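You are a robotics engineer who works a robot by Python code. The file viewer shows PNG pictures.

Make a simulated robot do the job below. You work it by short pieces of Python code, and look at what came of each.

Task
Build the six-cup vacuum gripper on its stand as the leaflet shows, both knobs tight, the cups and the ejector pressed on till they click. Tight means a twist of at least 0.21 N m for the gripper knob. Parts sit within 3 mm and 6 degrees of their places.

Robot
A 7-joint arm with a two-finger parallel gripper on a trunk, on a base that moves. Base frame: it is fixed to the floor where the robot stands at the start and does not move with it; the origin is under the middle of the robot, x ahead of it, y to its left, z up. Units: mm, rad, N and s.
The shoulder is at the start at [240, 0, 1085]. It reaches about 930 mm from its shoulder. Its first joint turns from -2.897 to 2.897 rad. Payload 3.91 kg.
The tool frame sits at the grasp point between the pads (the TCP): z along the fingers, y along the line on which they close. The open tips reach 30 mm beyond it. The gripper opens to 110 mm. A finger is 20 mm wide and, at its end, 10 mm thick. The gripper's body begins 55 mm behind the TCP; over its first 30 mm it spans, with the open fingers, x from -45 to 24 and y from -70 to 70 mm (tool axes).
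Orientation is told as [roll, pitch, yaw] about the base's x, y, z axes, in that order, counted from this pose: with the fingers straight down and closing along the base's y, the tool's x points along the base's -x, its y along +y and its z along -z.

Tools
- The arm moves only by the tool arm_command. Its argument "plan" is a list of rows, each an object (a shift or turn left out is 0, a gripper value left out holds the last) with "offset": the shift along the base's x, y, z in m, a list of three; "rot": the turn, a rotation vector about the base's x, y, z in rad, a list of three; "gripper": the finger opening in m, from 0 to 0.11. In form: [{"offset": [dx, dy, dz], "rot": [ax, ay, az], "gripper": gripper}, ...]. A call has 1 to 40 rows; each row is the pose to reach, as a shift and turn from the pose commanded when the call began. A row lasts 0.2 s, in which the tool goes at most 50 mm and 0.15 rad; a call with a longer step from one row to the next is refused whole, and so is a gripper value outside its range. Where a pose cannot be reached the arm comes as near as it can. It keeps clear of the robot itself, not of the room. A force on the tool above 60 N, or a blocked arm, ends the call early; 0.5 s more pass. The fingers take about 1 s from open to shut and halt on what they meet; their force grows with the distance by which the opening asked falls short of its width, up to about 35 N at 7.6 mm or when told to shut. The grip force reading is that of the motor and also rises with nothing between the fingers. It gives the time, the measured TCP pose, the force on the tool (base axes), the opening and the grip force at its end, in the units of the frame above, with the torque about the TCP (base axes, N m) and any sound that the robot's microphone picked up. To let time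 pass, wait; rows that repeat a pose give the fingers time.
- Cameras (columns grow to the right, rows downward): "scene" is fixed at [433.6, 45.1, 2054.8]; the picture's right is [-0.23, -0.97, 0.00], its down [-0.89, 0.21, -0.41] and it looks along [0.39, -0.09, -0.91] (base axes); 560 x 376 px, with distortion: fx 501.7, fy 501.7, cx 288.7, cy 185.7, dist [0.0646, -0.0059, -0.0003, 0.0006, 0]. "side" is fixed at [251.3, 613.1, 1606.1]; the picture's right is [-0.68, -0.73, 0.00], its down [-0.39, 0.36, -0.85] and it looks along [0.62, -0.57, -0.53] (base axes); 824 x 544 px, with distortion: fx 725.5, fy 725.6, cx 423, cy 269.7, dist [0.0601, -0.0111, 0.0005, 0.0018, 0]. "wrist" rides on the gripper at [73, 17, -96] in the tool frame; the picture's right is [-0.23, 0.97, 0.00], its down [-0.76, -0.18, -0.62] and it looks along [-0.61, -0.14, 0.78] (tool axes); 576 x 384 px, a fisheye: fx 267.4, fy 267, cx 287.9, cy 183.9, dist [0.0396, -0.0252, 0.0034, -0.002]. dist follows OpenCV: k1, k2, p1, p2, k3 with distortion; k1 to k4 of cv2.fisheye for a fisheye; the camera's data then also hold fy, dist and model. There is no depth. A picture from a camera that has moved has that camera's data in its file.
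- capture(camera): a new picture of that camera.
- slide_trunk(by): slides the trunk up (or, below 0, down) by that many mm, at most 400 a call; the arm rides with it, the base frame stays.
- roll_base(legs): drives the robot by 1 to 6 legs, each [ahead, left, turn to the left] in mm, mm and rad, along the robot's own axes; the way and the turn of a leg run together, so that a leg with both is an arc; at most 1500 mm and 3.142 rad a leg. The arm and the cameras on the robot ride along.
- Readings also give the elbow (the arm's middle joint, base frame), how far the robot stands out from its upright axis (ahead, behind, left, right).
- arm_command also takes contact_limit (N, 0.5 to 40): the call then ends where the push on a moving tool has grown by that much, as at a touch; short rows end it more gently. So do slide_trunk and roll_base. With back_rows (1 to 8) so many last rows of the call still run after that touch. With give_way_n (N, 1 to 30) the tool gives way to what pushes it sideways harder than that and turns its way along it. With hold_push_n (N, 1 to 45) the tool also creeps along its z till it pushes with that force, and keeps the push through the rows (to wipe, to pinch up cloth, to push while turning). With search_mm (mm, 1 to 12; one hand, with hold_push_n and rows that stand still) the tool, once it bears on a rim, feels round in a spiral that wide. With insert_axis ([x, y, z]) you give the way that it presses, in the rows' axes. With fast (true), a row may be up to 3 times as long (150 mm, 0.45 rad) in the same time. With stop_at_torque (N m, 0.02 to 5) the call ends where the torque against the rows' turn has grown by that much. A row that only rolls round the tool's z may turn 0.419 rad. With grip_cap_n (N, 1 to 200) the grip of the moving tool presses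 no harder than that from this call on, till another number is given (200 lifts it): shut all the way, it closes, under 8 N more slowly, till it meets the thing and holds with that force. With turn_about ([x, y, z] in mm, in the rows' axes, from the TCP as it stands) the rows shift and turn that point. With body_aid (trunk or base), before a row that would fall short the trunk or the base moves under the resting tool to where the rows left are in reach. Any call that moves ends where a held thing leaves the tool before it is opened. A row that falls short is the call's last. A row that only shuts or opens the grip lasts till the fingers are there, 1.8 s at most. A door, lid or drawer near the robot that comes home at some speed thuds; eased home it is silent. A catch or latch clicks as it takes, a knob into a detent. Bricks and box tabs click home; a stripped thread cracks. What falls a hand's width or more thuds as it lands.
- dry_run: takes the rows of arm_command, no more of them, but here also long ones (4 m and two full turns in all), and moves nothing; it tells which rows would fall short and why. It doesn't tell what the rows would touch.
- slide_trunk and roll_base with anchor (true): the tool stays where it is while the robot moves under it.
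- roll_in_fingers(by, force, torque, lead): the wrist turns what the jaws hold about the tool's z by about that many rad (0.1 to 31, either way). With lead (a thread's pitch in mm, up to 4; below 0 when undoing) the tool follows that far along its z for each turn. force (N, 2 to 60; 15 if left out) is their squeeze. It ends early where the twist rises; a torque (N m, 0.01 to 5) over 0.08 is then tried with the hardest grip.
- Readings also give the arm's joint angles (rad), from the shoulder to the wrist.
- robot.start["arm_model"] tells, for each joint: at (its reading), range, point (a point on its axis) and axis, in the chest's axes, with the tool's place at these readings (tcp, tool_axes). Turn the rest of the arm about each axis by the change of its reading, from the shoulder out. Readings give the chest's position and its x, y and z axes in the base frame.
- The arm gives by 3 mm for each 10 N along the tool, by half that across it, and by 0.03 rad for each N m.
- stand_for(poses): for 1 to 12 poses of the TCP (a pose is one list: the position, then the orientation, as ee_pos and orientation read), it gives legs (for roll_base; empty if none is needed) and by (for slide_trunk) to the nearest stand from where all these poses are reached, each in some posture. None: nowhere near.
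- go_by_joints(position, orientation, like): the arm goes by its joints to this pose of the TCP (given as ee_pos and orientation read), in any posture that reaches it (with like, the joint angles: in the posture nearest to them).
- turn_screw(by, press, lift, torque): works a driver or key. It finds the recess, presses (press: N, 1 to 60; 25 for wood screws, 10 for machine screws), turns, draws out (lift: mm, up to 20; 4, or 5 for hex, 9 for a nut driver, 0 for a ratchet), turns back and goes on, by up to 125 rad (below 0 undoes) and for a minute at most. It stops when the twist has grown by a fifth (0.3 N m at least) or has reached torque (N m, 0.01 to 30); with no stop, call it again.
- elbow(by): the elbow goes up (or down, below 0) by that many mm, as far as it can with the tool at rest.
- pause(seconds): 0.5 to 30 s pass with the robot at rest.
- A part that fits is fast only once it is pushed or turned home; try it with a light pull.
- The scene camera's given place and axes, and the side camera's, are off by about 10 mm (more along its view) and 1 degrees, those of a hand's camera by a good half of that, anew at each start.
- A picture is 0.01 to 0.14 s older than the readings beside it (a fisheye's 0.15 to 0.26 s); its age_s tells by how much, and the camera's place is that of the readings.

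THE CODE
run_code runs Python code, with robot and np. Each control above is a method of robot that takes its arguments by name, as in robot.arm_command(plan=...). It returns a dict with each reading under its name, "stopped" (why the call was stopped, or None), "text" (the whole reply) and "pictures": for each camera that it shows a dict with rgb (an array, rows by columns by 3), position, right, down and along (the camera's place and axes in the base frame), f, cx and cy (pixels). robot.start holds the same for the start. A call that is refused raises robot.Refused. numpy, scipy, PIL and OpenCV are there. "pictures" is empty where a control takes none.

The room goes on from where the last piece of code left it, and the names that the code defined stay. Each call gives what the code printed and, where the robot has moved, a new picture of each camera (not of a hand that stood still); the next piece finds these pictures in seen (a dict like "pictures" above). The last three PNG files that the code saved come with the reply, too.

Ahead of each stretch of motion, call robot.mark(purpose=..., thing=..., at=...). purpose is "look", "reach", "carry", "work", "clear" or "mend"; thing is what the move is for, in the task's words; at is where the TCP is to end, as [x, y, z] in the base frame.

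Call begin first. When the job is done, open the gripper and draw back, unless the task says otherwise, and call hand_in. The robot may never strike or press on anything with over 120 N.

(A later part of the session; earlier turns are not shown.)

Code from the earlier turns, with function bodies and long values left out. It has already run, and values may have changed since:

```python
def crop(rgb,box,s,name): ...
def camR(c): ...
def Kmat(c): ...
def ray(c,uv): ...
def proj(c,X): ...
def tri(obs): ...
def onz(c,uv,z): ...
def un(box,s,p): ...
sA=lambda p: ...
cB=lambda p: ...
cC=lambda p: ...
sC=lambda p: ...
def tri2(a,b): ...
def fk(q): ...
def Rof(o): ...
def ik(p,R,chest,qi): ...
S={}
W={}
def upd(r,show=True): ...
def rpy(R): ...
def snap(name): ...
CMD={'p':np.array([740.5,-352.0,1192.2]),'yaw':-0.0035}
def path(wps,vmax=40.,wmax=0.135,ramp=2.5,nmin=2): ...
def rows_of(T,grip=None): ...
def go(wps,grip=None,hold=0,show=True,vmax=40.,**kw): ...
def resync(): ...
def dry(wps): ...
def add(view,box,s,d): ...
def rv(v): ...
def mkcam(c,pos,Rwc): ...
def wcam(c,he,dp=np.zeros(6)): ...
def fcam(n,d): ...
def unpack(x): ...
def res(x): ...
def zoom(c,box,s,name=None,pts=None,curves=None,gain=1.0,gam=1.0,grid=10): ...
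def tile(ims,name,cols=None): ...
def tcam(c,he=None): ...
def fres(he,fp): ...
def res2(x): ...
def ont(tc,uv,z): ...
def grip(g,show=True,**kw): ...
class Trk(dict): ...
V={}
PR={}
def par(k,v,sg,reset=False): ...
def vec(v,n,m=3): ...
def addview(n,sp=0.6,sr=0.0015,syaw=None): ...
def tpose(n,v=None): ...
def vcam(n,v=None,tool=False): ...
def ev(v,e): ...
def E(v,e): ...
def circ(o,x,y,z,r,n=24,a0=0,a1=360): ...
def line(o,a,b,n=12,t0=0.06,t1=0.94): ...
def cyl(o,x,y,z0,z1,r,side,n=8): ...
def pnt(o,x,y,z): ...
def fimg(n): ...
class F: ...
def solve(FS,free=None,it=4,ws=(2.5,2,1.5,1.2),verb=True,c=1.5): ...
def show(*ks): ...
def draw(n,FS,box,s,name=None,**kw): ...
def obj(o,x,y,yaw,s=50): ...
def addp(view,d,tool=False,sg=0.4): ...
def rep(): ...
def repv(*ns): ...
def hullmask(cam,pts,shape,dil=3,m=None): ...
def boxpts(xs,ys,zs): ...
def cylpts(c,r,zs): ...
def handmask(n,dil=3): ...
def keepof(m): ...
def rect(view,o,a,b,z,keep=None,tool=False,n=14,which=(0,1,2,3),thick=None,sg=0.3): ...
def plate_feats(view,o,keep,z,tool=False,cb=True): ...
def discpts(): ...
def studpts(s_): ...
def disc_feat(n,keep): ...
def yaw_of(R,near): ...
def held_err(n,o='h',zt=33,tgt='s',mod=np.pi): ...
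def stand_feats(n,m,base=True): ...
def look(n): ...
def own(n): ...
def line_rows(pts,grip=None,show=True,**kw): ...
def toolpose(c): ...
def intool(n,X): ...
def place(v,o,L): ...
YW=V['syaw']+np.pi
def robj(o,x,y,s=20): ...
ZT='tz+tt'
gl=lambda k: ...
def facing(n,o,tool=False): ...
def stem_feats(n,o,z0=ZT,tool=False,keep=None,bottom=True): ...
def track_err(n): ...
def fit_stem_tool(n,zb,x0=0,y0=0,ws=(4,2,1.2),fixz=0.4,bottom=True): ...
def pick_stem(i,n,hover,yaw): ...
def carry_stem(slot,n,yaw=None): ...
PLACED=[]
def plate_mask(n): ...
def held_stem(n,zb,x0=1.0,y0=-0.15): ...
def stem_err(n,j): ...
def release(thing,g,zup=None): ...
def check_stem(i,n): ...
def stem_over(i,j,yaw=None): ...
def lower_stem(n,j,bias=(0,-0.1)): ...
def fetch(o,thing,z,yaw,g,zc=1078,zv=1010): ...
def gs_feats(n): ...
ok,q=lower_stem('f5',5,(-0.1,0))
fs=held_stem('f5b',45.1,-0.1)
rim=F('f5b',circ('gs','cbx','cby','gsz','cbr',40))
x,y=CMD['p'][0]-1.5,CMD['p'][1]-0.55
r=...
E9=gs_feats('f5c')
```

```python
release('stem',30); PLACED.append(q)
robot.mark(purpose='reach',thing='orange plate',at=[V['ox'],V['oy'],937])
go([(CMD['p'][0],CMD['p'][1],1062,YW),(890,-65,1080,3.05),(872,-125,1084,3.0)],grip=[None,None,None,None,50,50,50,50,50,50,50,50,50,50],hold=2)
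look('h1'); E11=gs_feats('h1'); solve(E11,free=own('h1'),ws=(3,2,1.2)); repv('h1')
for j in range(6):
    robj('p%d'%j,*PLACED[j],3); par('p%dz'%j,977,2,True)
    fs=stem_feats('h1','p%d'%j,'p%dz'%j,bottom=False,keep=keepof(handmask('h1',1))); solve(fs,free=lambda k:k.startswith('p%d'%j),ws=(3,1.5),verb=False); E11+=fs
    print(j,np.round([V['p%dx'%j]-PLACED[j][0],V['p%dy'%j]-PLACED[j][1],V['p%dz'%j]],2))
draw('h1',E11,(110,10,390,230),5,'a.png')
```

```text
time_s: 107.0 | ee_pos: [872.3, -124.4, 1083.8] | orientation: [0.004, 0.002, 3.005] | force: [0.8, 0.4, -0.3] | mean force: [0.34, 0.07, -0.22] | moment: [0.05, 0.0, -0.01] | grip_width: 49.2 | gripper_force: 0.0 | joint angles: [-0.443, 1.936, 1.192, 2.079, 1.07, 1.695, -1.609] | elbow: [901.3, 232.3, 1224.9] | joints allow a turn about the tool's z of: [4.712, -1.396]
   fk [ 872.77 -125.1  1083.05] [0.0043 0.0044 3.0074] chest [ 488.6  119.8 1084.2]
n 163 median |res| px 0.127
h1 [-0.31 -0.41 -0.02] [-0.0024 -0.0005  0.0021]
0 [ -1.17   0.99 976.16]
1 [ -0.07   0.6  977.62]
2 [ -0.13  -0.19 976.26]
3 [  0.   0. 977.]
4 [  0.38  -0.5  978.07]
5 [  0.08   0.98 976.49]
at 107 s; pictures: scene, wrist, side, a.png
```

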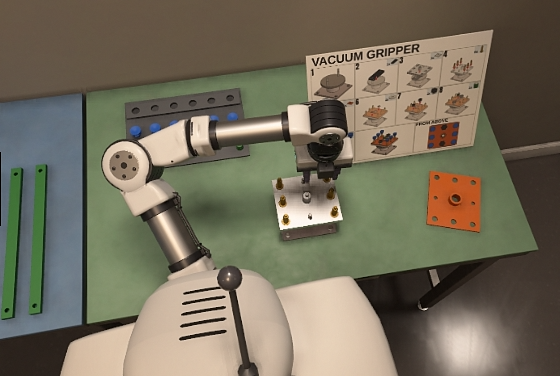

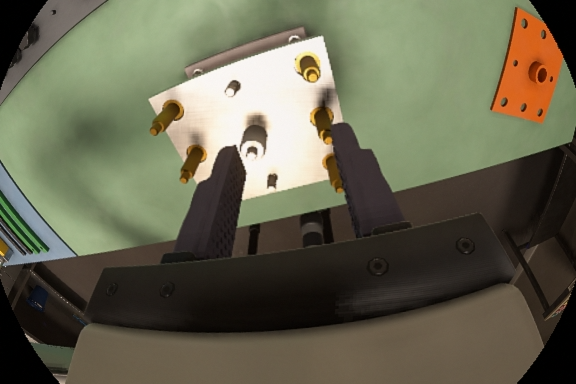

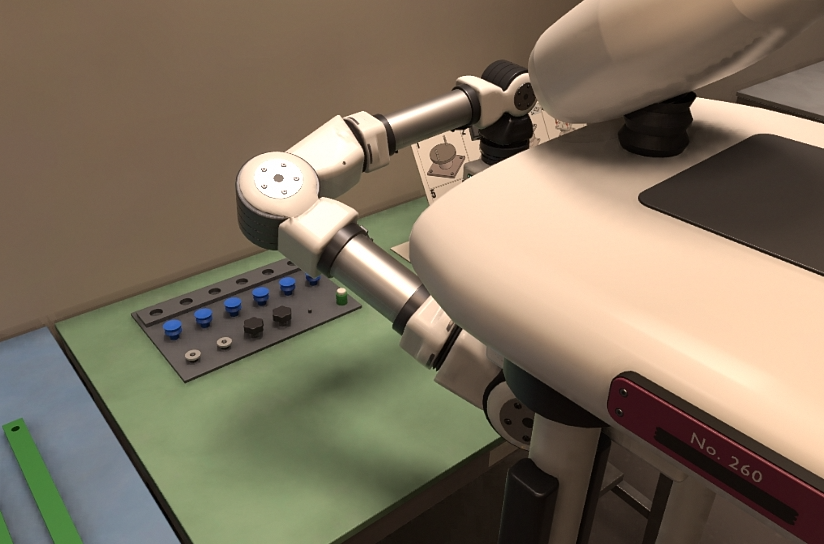

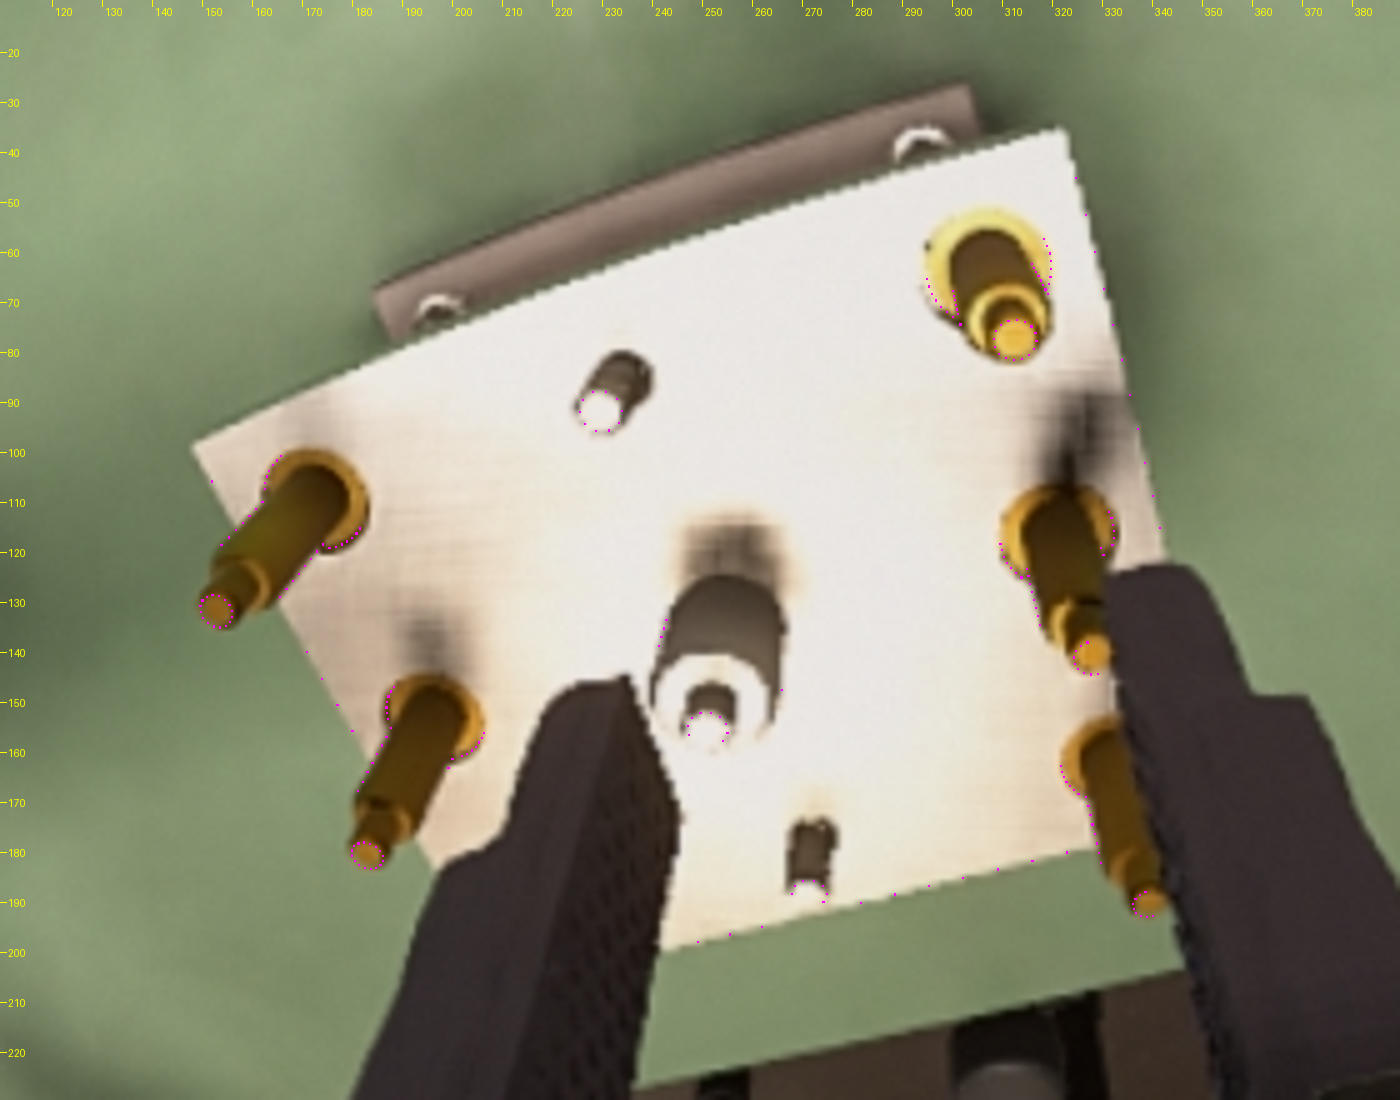

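```python
yo=V['oyaw']+np.pi/2; tx,ty=V['ox'],V['oy']
r=go([(835,-300,1068,2.86),(tx+1,ty+5,1000,yo),(tx,ty,970,yo),(tx,ty,938,yo)],grip=48,hold=2)
look('h2'); k=keepof(hullmask(vcam('h2'),cylpts((tx,ty),16,(905,921)),(384,576),2,handmask('h2')))
E12=plate_feats('h2','o',k,'tz+ot'); solve(E12,free=own('h2'),ws=(4,2,1.2)); repv('h2')
ER=[F('h2',circ('o',0,0,'tz+ot+oh','oRi',24),'ri'),F('h2',circ('o',0,0,'tz+ot+oh','oR',24),'ro')]
solve(ER,free=lambda k:k in('oR','oRi','oh'),ws=(4,2,1.2)); show('oR','oRi','oh')
print(intool('h2',[tx,ty,V['tz']+V['ot']]),rpy(tpose('h2')[1]),track_err('h2'))
draw('h2',E12+ER,(100,0,476,260),3.5,'a.png')
```

```text
time_s: 110.1 | ee_pos: [801.5, -454.1, 937.4] | orientation: [0.002, 0.002, 2.749] | force: [0.0, 0.0, -0.2] | mean force: [0.29, -0.18, -0.12] | moment: [0.01, 0.03, 0.02] | grip_width: 47.2 | gripper_force: 0.2 | joint angles: [0.56, 1.775, 1.689, 1.309, 1.344, 1.508, -1.459] | elbow: [866.5, -100.3, 1152.1] | joints allow a turn about the tool's z of: [4.363, -1.571]
   fk [ 801.77 -454.23  936.9 ] [0.0037 0.0018 2.7467] chest [ 489.2  120.5 1086.1]
n 98 median |res| px 0.197
h2 [ 1.06 -0.71 -0.09] [ 0.0004 -0.0002  0.0021]
n 42 median |res| px 0.105
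oR=14.93(0.04)  oRi=10.59(0.04)  oh=15.02(0.06)
[-1.6723 -0.3864 32.0314] [0.0028 0.0017 2.7494] [ 1.3809 -0.8934 -0.9896]
at 110 s; pictures: scene, wrist, side, a.png
```

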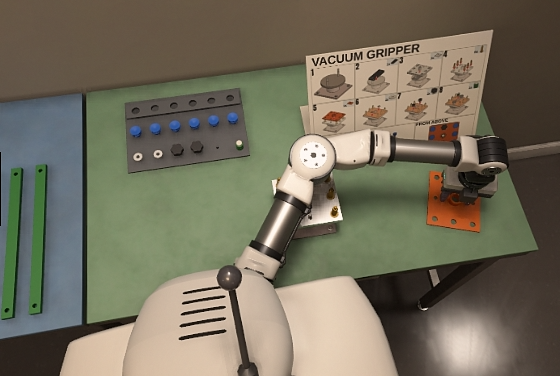

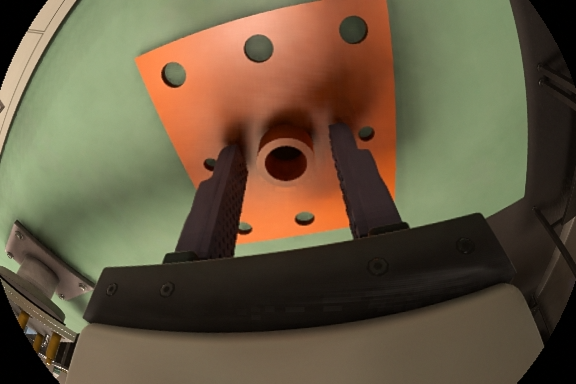

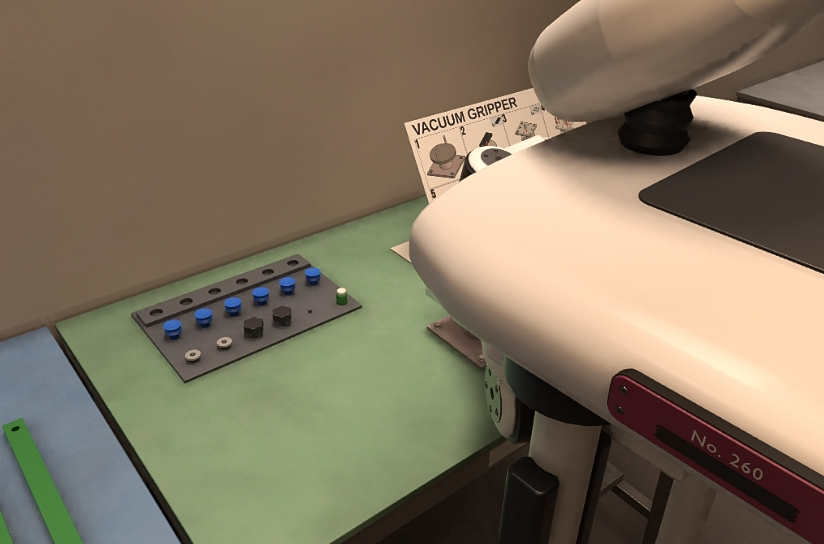

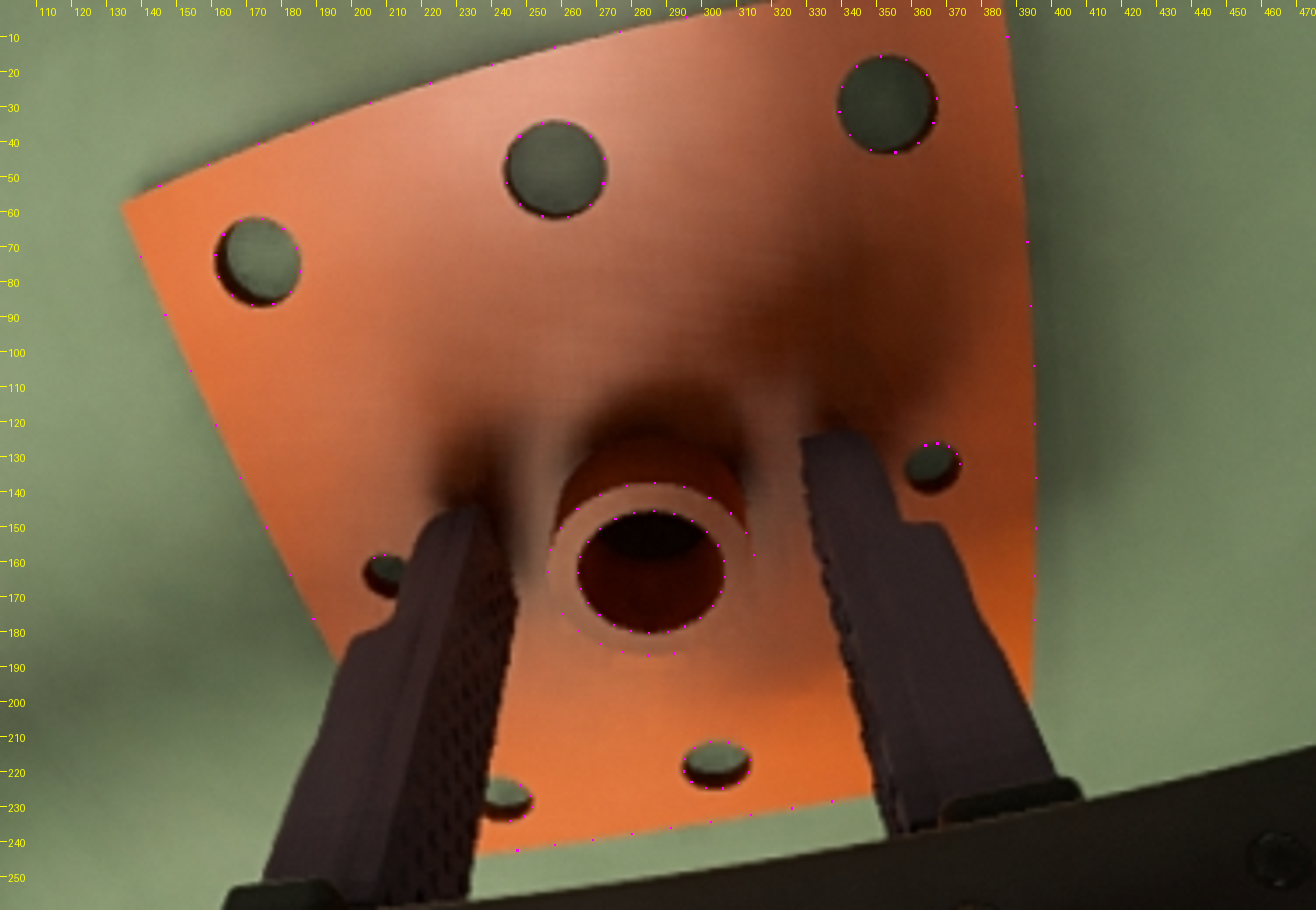

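```python
r=grip(0)
yw=V['gsyaw']+np.pi/2
robot.mark(purpose='carry',thing='orange plate',at=[854.4,-93,1021])
wps=[(tx,ty+2,985,yo),(815,-390,1055,2.45),(846,-200,1088,1.75),(854.2,-98,1084,yw),(854.4,-93.1,1066,yw)]
if 27<S['grip_width']<31:
    r=go(wps,hold=2)
    look('h3')
    obj('oh',-1.67,-0.2,np.pi/2); par('ohz',32.0,2,True); par('ohtx',0,0.01,True); par('ohty',0,0.01,True)
    k=keepof(hullmask(vcam('h3',tool=True),cylpts((-1.7,0),16,(32,16)),(384,576),2,handmask('h3')))
    E13=plate_feats('h3','oh',k,'ohz',tool=True)
    solve(E13,free=lambda k:k.startswith('oh') and k!='oh',ws=(3,2,1.2)); show('ohx','ohy','ohz','ohyaw','ohtx','ohty')
    print(held_err('h3','oh',37),held_err('h3','oh',37,'gs'),track_err('h3'))
    tops=[F('h3',circ('gs',x,y,'gsz-cbd+mnh','mnr',14)) for x in ('-cbx',0,'cbx') for y in ('cby','-cby')]+[F('h3',circ('gs',0,0,'gsz+gnh','gnt',14))]
    draw('h3',E13+tops,(100,0,476,260),4,'a.png')
```

```text
time_s: 111.1 | ee_pos: [801.6, -454.1, 937.6] | orientation: [0.002, 0.002, 2.749] | force: [-0.2, 1.0, -0.5] | mean force: [0.12, 0.12, -0.07] | moment: [-0.1, 0.05, 0.0] | grip_width: 29.6 | gripper_force: 35.0 | joint angles: [0.559, 1.775, 1.689, 1.309, 1.346, 1.508, -1.459] | elbow: [868.2, -97.7, 1158.5] | joints allow a turn about the tool's z of: [4.363, -1.571]
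   fk [ 802.74 -454.21  936.85] [0.0034 0.0038 2.7475] chest [ 489.2  120.4 1086.1]
time_s: 114.6 | ee_pos: [854.4, -93.1, 1065.7] | orientation: [0.002, 0.0, 1.506] | force: [0.3, 0.9, -1.9] | mean force: [-0.27, 0.39, -2.35] | moment: [-0.01, 0.01, -0.01] | grip_width: 29.6 | gripper_force: 34.7 | joint angles: [-0.496, 1.81, 1.136, 2.208, 1.112, 1.761, -0.178] | elbow: [910.8, 255.4, 1186.0] | joints allow a turn about the tool's z of: [3.142, -2.967]
   fk [ 854.6   -92.27 1066.01] [ 0.0011 -0.0013  1.5064] chest [ 487.9  120.3 1088.3]
n 97 median |res| px 0.266
ohx=-1.86(0.04)  ohy=-0.24(0.04)  ohz=32.09(0.06)  ohyaw=1.5746(0.0006)  ohtx=0.0028(0.0011)  ohty=0.0015(0.0017)
(array([-0.195 , -0.7184]), np.float64(0.004285380402586636), np.float64(1028.7582028387394), array([ 0.0018, -0.0012])) (array([-0.8851, -0.9758]), np.float64(0.004027214565163639), np.float64(1028.7582028387394), array([ 0.0018, -0.0012])) [ 0.5049  0.6764 -0.2436]
at 115 s; pictures: scene, wrist, side, a.png
```

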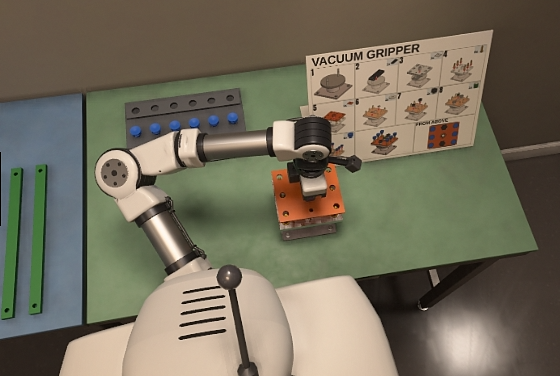

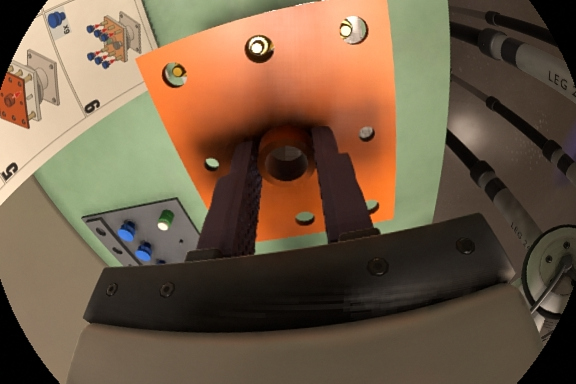

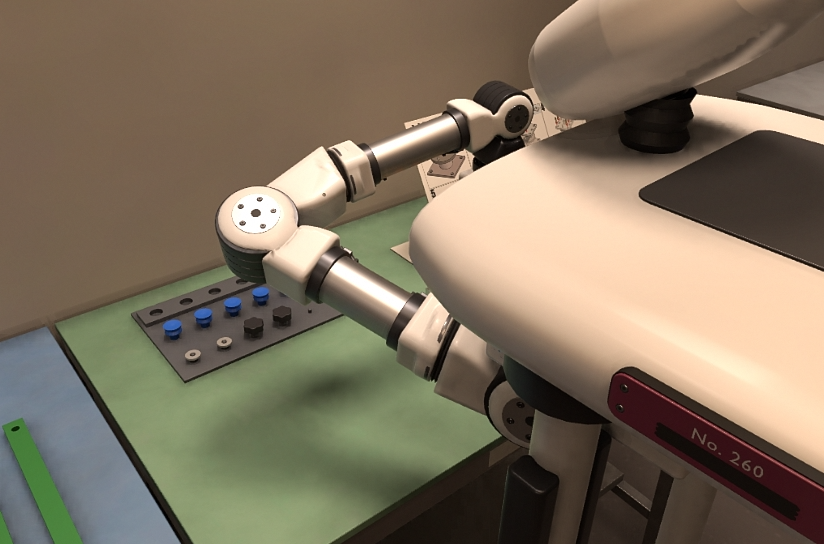

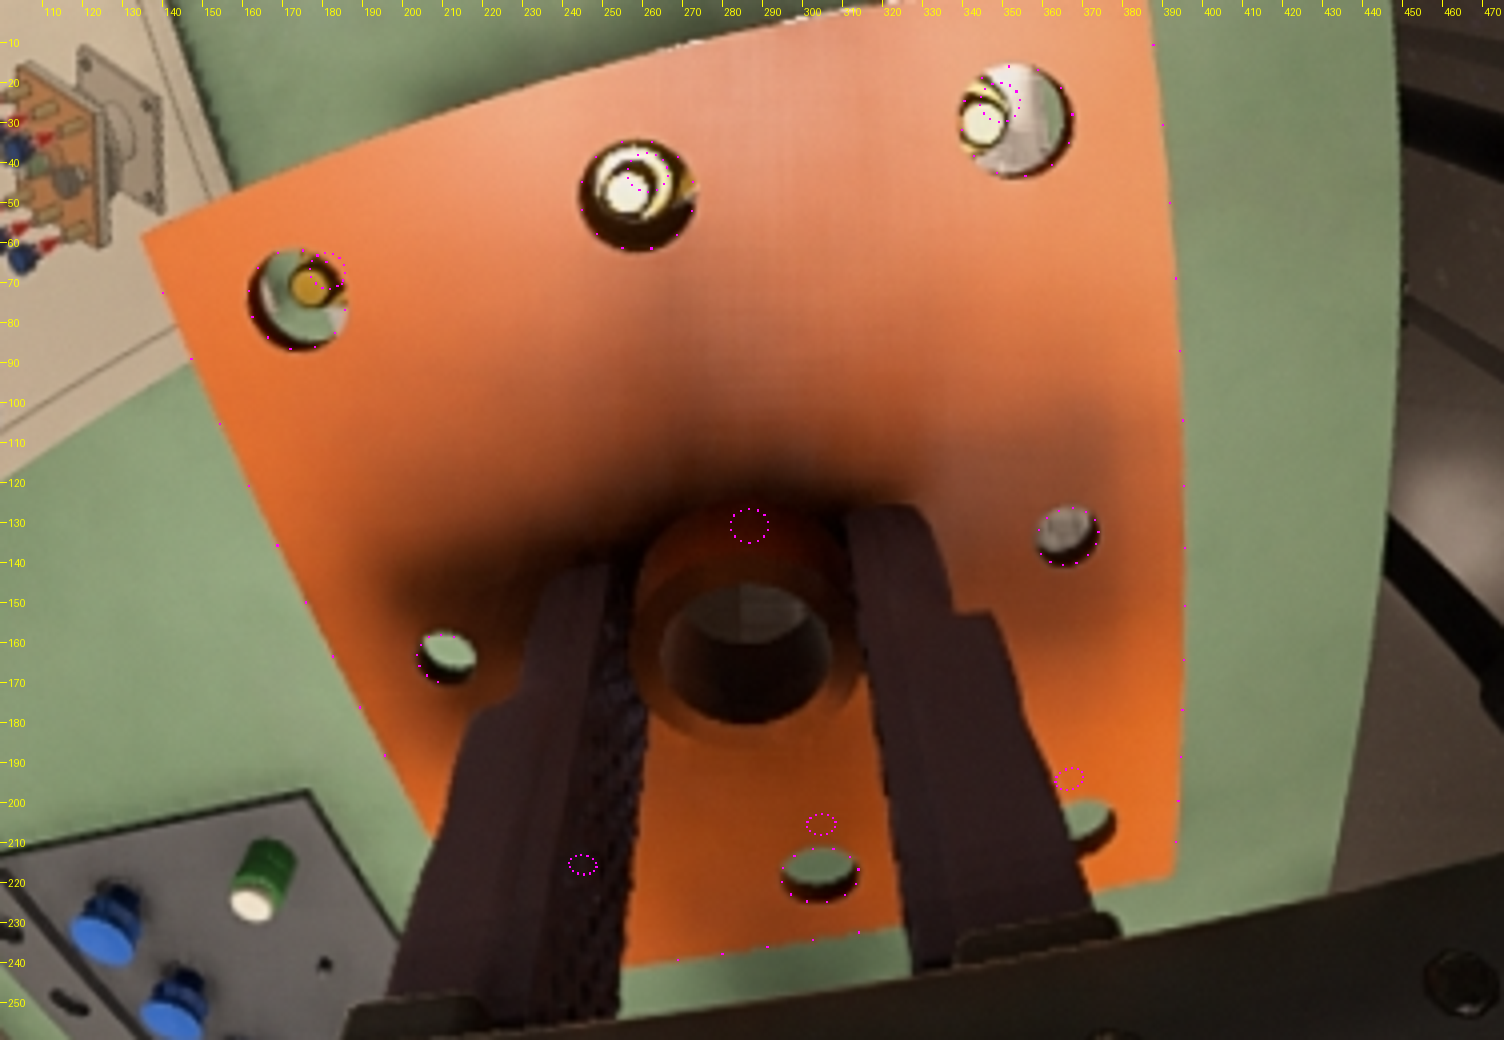

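```python
r=upd(robot.pause(seconds=0.6)); look('h4')
def tops_of(n): return [F(n,circ('gs',x,y,'gsz-cbd+mnh','mnr',14)) for x in ('-cbx',0,'cbx') for y in ('-cby',)]
tr=[F('h4',line('t',(0,'-tb',ZT),(130,'-tb',ZT),14),'te'),F('h4',line('t',(0,'-tb',ZT),(0,'-tb+110',ZT),14),'te'),F('h4',circ('ej',0,0,'ez','er',14))]
draw('h4',tops_of('h4')+tr,(100,0,400,260),5,'a.png')
print(held_err('h4','oh',37),track_err('h4'))
```

```text
time_s: 115.2 | ee_pos: [854.3, -93.2, 1065.8] | orientation: [0.002, 0.0, 1.508] | force: [0.1, 0.1, -3.1] | mean force: [-0.04, 0.4, -2.13] | moment: [-0.03, 0.0, 0.0] | grip_width: 29.6 | gripper_force: 34.8 | joint angles: [-0.496, 1.81, 1.136, 2.208, 1.112, 1.761, -0.178] | elbow: [910.8, 255.4, 1186.0]
   fk [ 854.5   -92.27 1066.03] [ 0.001  -0.0014  1.5064] chest [ 487.8  120.3 1088.3]
(array([-0.1732, -0.6848]), np.float64(0.0037545818965614153), np.float64(1028.8222842891673), array([ 0.0017, -0.0013])) [ 0.4827  0.6392 -0.1797]
at 115 s; pictures: scene, wrist, side, a.png
```

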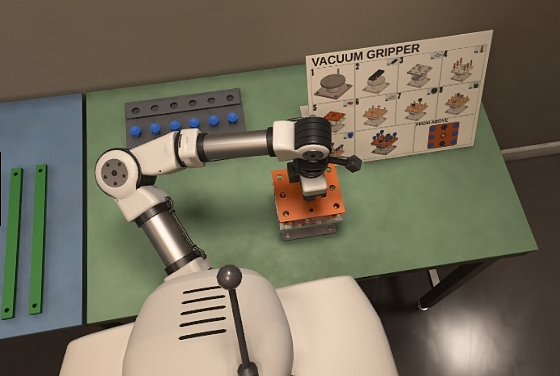

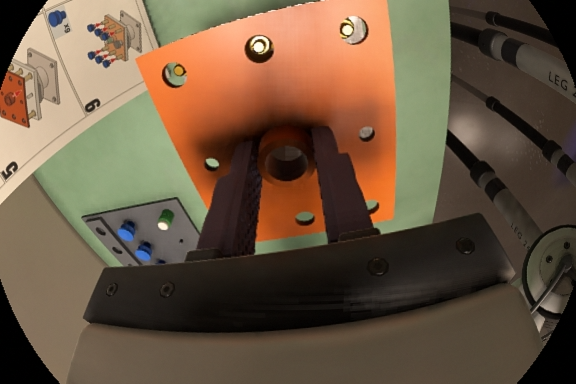

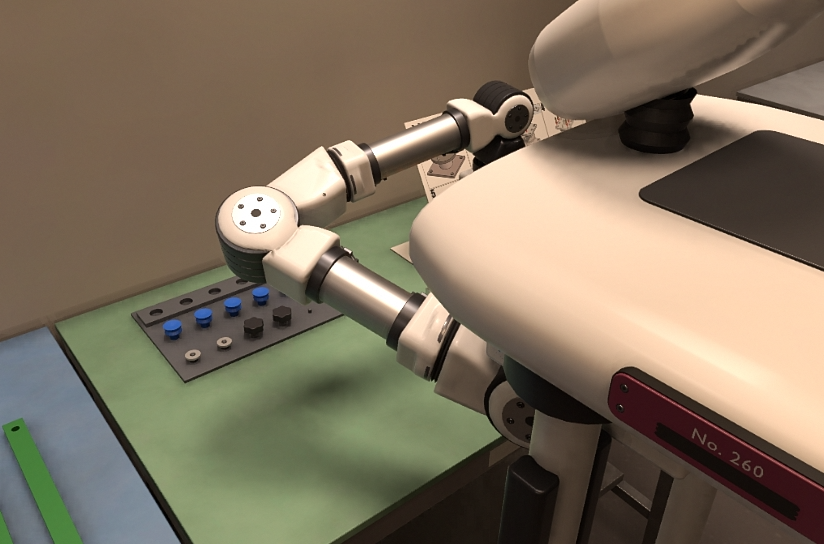

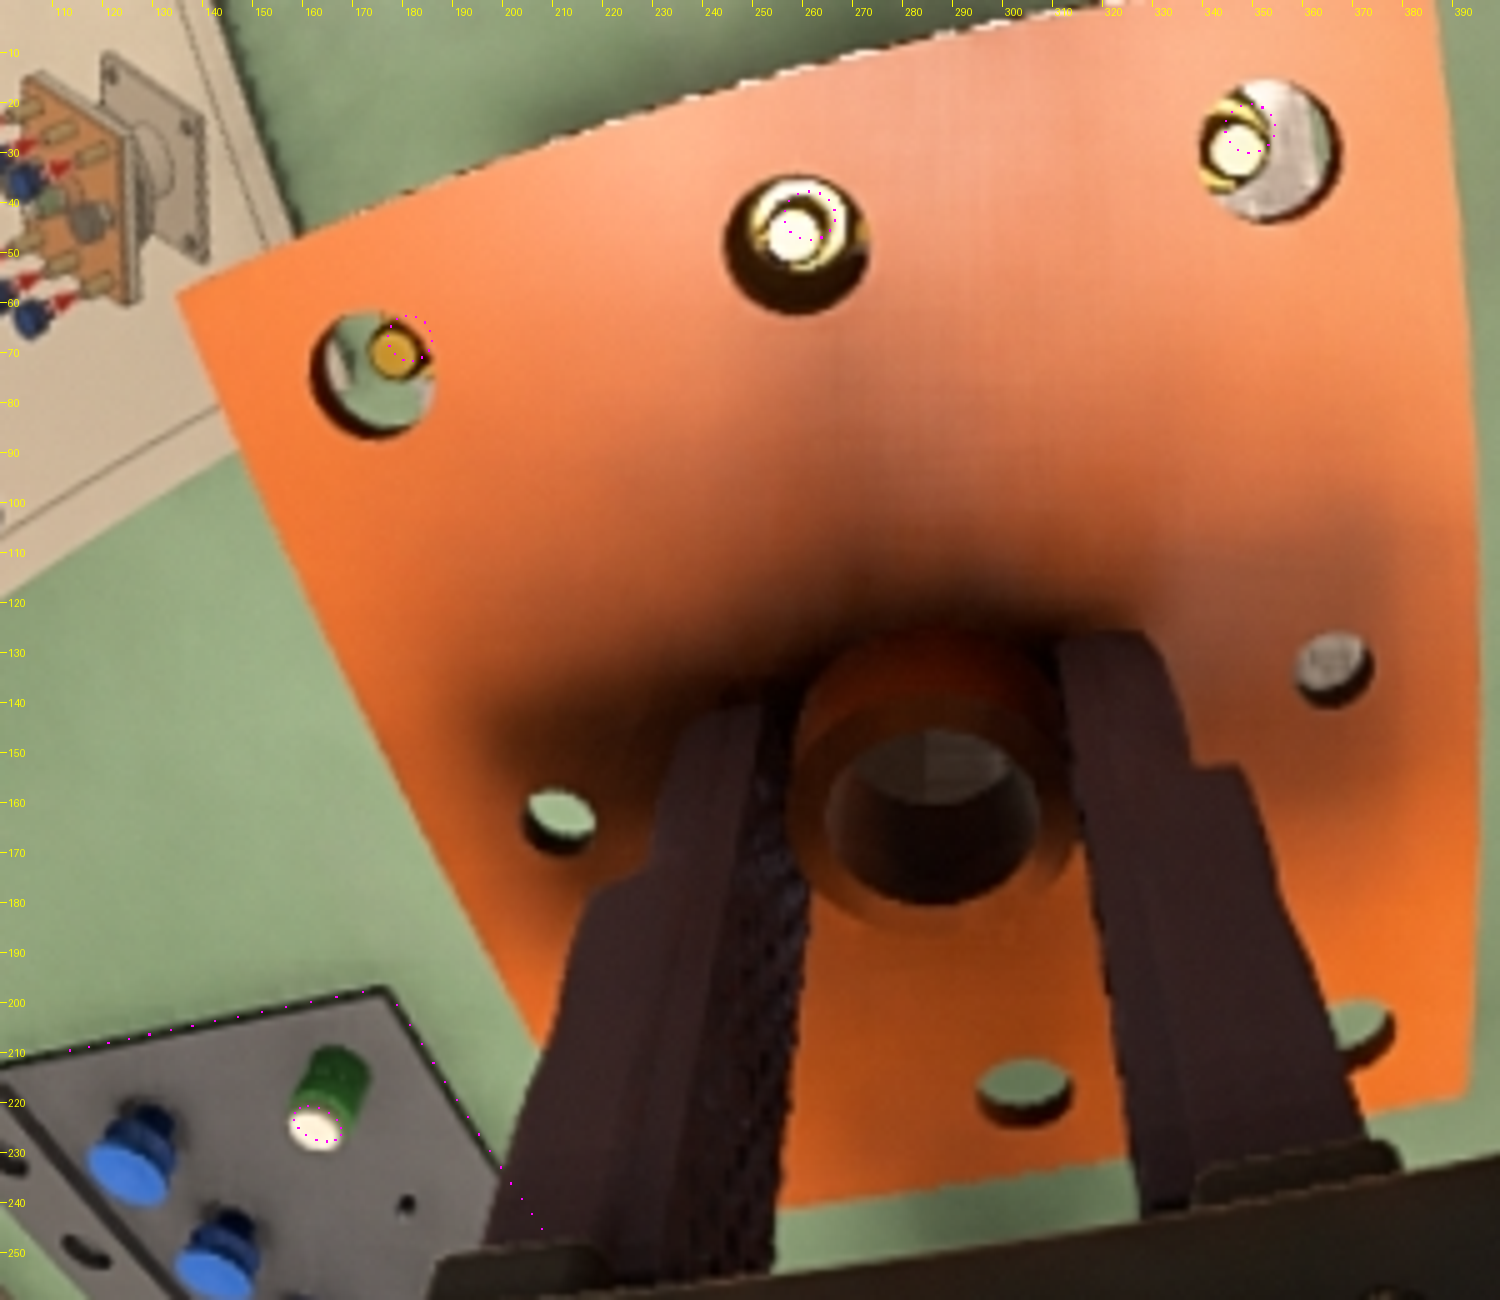

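```python
for i in range(3): PR['h4p%d'%i]=(0,1.2); PR['h4r%d'%i]=(0,0.002)
for j in range(6): PR['p%dx'%j]=(PLACED[j][0],0.6); PR['p%dy'%j]=(PLACED[j][1],0.6); par('p%dz'%j,977.0,0.3,True)
T4=[F('h4',pnt('p%d'%j,0,0,'p%dz+mnh'%j),uv=np.array(uv),sg=0.15) for j,uv in ((0,(347.2,29.3)),(1,(258.4,46.5)),(2,(178.2,70.2)))]
tr=[F('h4',line('t',(0,'-tb',ZT),(130,'-tb',ZT),14),'te'),F('h4',line('t',(0,'-tb',ZT),(0,'-tb+60',ZT),10),'te')]
E11b=gs_feats('h1')+[f for j in (0,1,2,4,5) for f in stem_feats('h1','p%d'%j,'p%dz'%j,bottom=False,keep=keepof(handmask('h1',1)))]
solve(T4+E11b,free=lambda k:own('h4')(k) or own('h1')(k) or k in('gsx','gsy','gsyaw') or (k[0]=='p' and k[1].isdigit()),ws=(1.5,1.2))
repv('h4','h1'); show('gsx','gsy','gsyaw')
for j in range(6): print(j,np.round([V['p%dx'%j]-PLACED[j][0],V['p%dy'%j]-PLACED[j][1],V['p%dz'%j]],2))
print(held_err('h4','oh',37),held_err('h4','oh',37,'gs'),track_err('h4'))
tc=vcam('h4',tool=True)
for uv,yy in (((347.2,29.3),-1),((258.4,46.5),0),((178.2,70.2),1)):
    print(ont(tc,uv,43.4)[:2]-place(V,'oh',[[-yy*V['cbx'],-V['cby'],32]])[0][:2])
for f in tr: f.measure(2); print((f.res(V)*f.sg).round(1))
```

```text
n 355 median |res| px 0.163
h4 [-2.04 -1.22 -0.72] [-0.      0.0003 -0.0009]
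h1 [-0.33 -0.49 -0.17] [-0.0025 -0.0002  0.0023]
gsx=854.38(0.12)  gsy=-91.67(0.11)  gsyaw=-0.0631(0.0024)
0 [ -0.34   0.86 977.05]
1 [ -0.08   0.56 976.99]
2 [  0.1   -0.26 977.03]
3 [  0.   0. 977.]
4 [ -0.09  -0.04 977.07]
5 [  0.29   0.33 977.  ]
(array([1.8743, 0.5409]), np.float64(0.004697645780185056), np.float64(1028.1010342425823), array([ 0.002 , -0.0012])) (array([1.2504, 0.1242]), np.float64(0.005919403481392749), np.float64(1028.1010342425823), array([ 0.002 , -0.0012])) [-1.5566 -0.585  -0.9008]
[-0.7477 -0.924 ]
[-0.5237 -1.396 ]
[-0.1172 -1.8766]
[0.3 0.3 0.3 0.3 0.3 0.3 0.3 0.4 0.4 0.3 0.2 0.3 0.3 0.4]
[-0.3 -0.3 -0.3 -0.4 -0.5 -0.5 -0.4 -0.5 -0.6 -0.6]
at 115 s; pictures: none, as the robot has not moved
```

```python
x,y,yw=CMD['p'][0]+1.5,CMD['p'][1]+0.3,CMD['yaw']+0.004
r=line_rows([(x,y,z,yw) for z in (1064,1061,1058,1055.5,1055.5,1055.5,1055.5,1055.5)],contact_limit=5)
look('h5'); tc=vcam('h5',tool=True)
for i in range(3): PR['h5p%d'%i]=(0,1.5); V['h5p%d'%i]=V['h4p%d'%i]
T5=[F('h5',circ('p%d'%j,0,0,'p%dz+mnh'%j,'mnr',14),'tip') for j in range(3)]
solve(T5,free=own('h5'),ws=(3,2,1.2)); repv('h5'); print(held_err('h5','oh',37),held_err('h5','oh',37,'gs'),track_err('h5'))
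draw('h5',T5,(140,0,400,240),5,'a.png')
```

```text
time_s: 117.0 | ee_pos: [856.2, -93.5, 1054.4] | orientation: [0.001, -0.001, 1.516] | force: [0.5, 0.3, -2.1] | mean force: [-0.25, 0.02, -2.11] | moment: [0.0, 0.01, 0.0] | grip_width: 29.6 | gripper_force: 35.2 | joint angles: [-0.501, 1.798, 1.157, 2.224, 1.133, 1.745, -0.185] | elbow: [907.2, 258.1, 1180.5] | joints allow a turn about the tool's z of: [3.142, -2.967]
   fk [ 854.93  -91.98 1055.66] [0.0007 0.0007 1.5129] chest [ 487.8  120.3 1088.3]
n 42 median |res| px 0.193
h5 [-1.88 -0.53 -0.59] [-0.     -0.0006  0.0006]
(array([ 0.93  , -0.2086]), np.float64(-0.004551125954827651), np.float64(1017.5218200353061), array([ 0.0003, -0.0002])) (array([ 0.3061, -0.6252]), np.float64(-0.0033293682536199576), np.float64(1017.5218200353061), array([ 0.0003, -0.0002])) [-2.1559 -0.098  -0.9785]
at 117 s; pictures: scene, wrist, side, a.png
```

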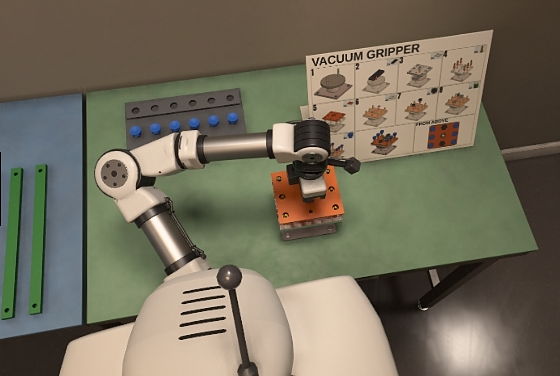

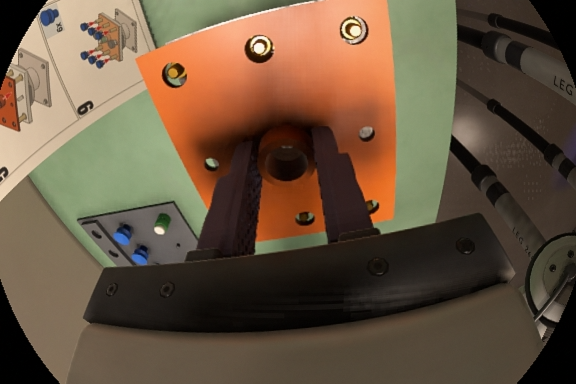

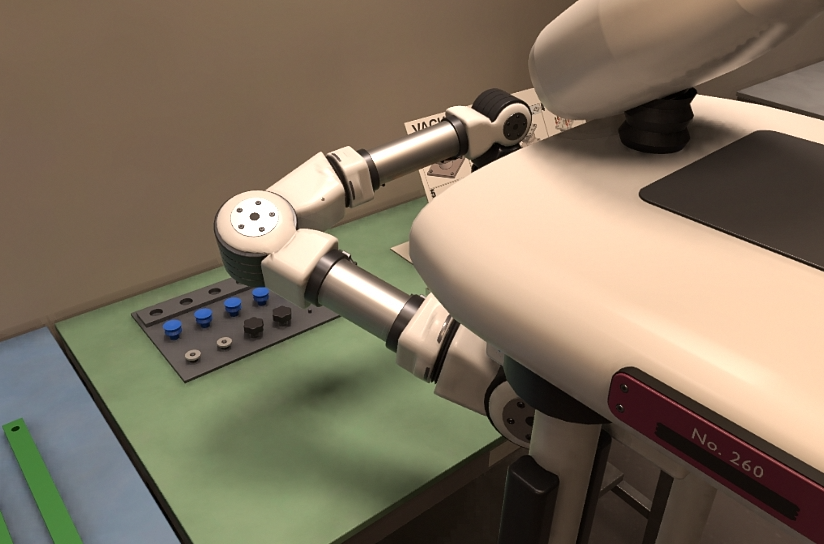

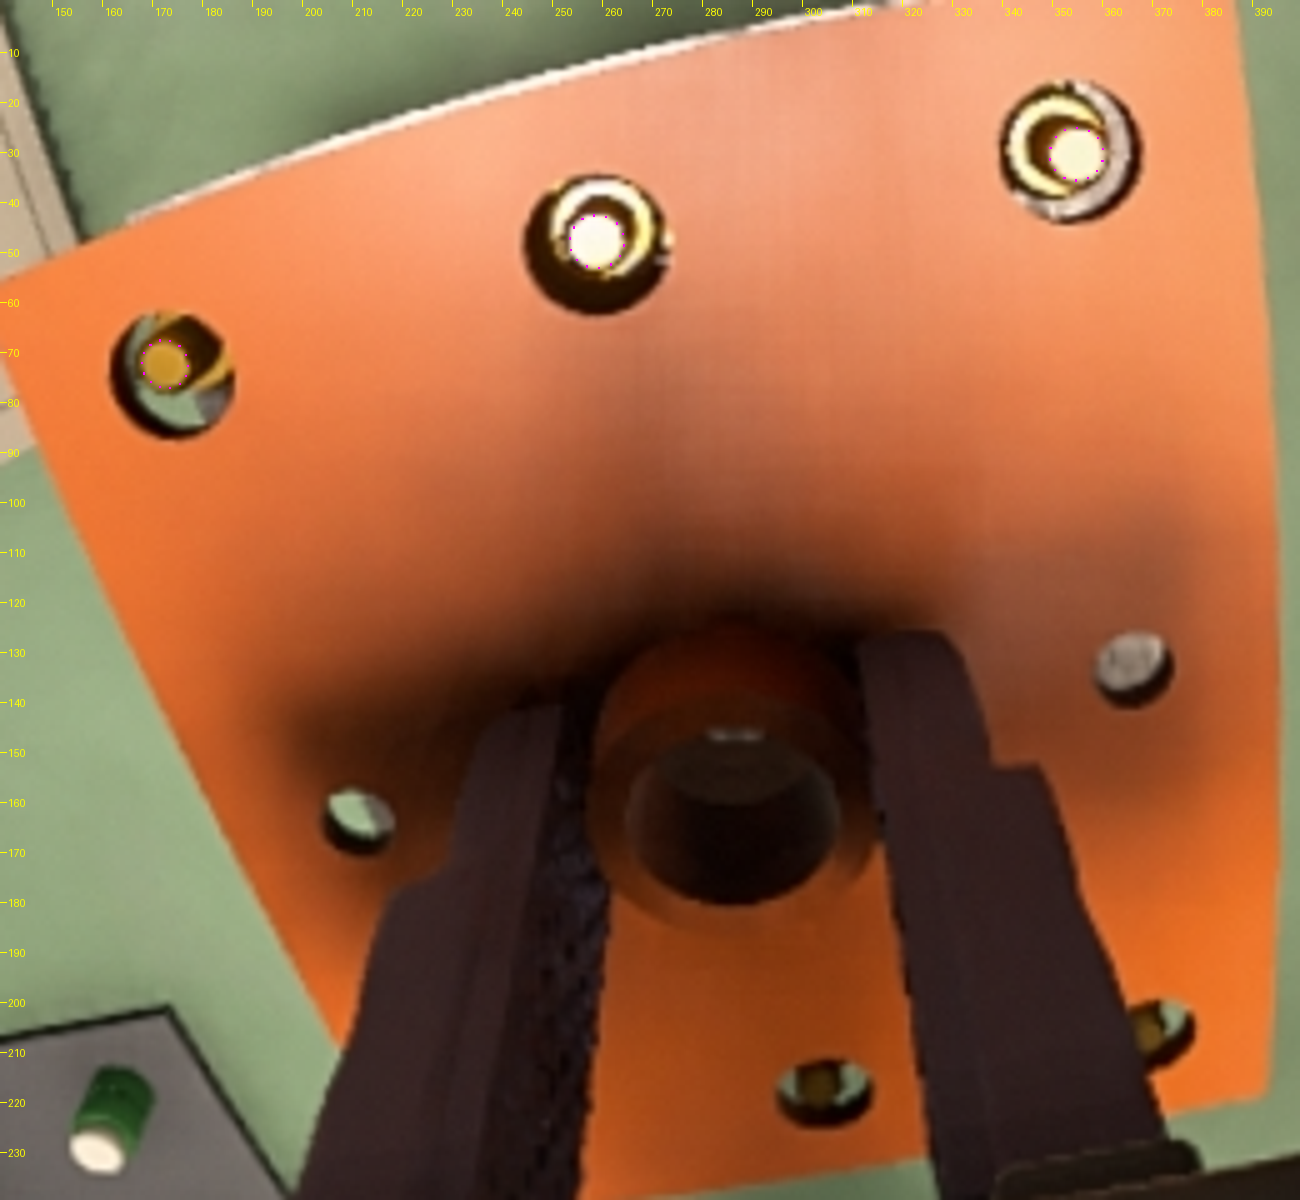

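```python
x,y,yw=CMD['p'][0]+0.5,CMD['p'][1]-0.35,CMD['yaw']-0.003
r=line_rows([(x,y,z,yw) for z in (1054.5,1053,1051.5,1050,1048,1045,1043,1041,1039,1037,1035,1032,1028,1024,1022,1020.5,1020,1020,1020)],contact_limit=7)
if r['stopped']: CMD['p'][:2]=x,y; CMD['yaw']=yw
look('h6'); zoom(W['h6'],(120,0,420,260),4.5,'a.png',gam=0.8)
```

```text
time_s: 121.0 | ee_pos: [856.2, -93.1, 1020.9] | orientation: [0.001, 0.001, 1.516] | force: [-0.1, 0.4, 3.0] | mean force: [-0.08, 0.81, 2.55] | moment: [-0.05, 0.0, -0.01] | grip_width: 29.6 | gripper_force: 34.6 | joint angles: [-0.508, 1.759, 1.234, 2.267, 1.206, 1.698, -0.192] | elbow: [912.7, 261.2, 1168.7] | joints allow a turn about the tool's z of: [3.142, -2.967]
   fk [ 855.7   -92.17 1021.27] [0.0023 0.0019 1.5147] chest [ 487.6  120.4 1088.4]
at 121 s; pictures: scene, wrist, side, a.png
```

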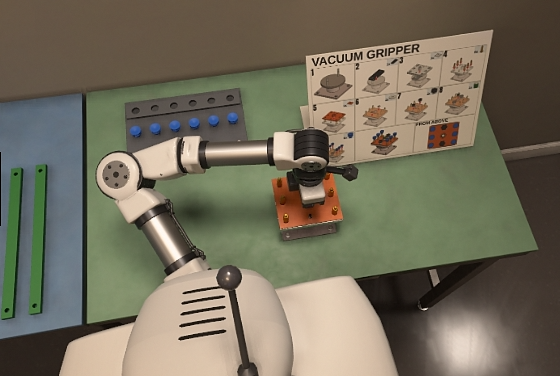

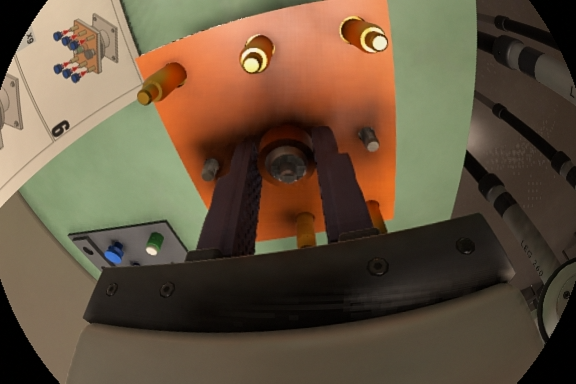

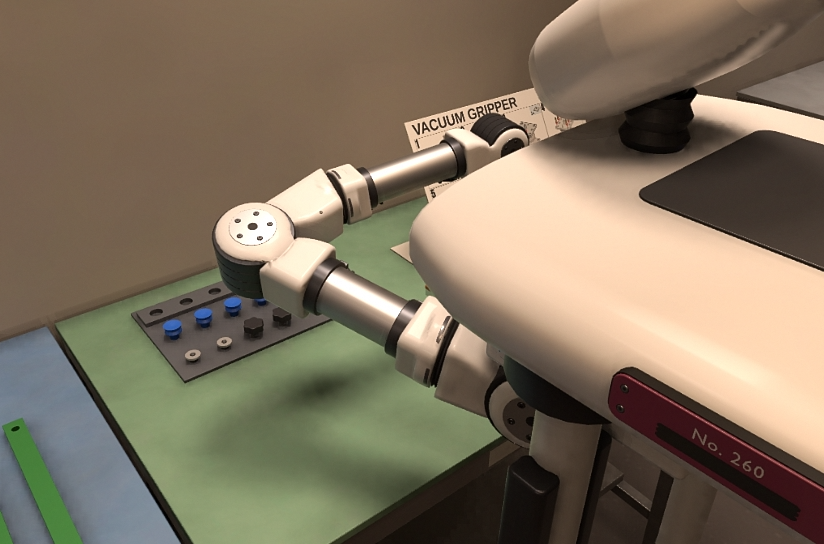

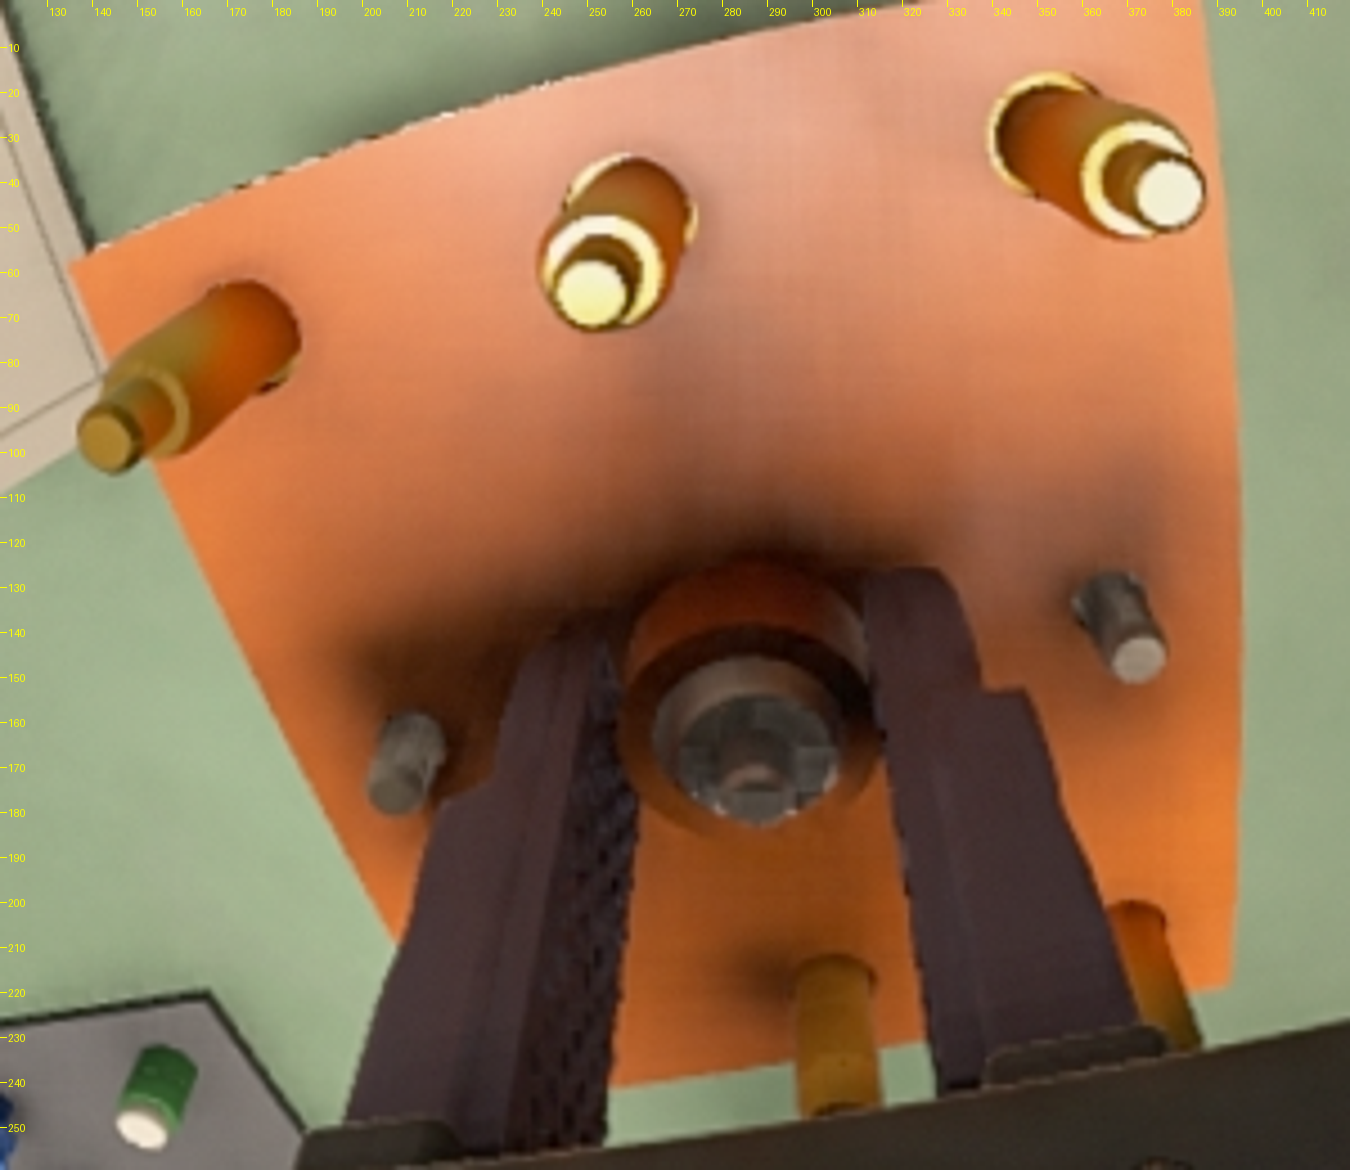

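```python
release('orange plate',38)
fetch('w2','washer',965,YW,32,zv=1015)
r=upd(robot.pause(seconds=0.5),False)
look('i1'); print(track_err('i1'))
tile([zoom(W['i1'],(255,90,315,150),10,gam=0.7),zoom(W['i1'],(180,105,240,165),10,gam=0.7),zoom(W['i1'],(330,75,400,145),8.5,gam=0.55)],'a.png')
```

```text
[ 0.1154 -0.0832 -0.149 ]
at 127 s; pictures: scene, wrist, side, a.png
```

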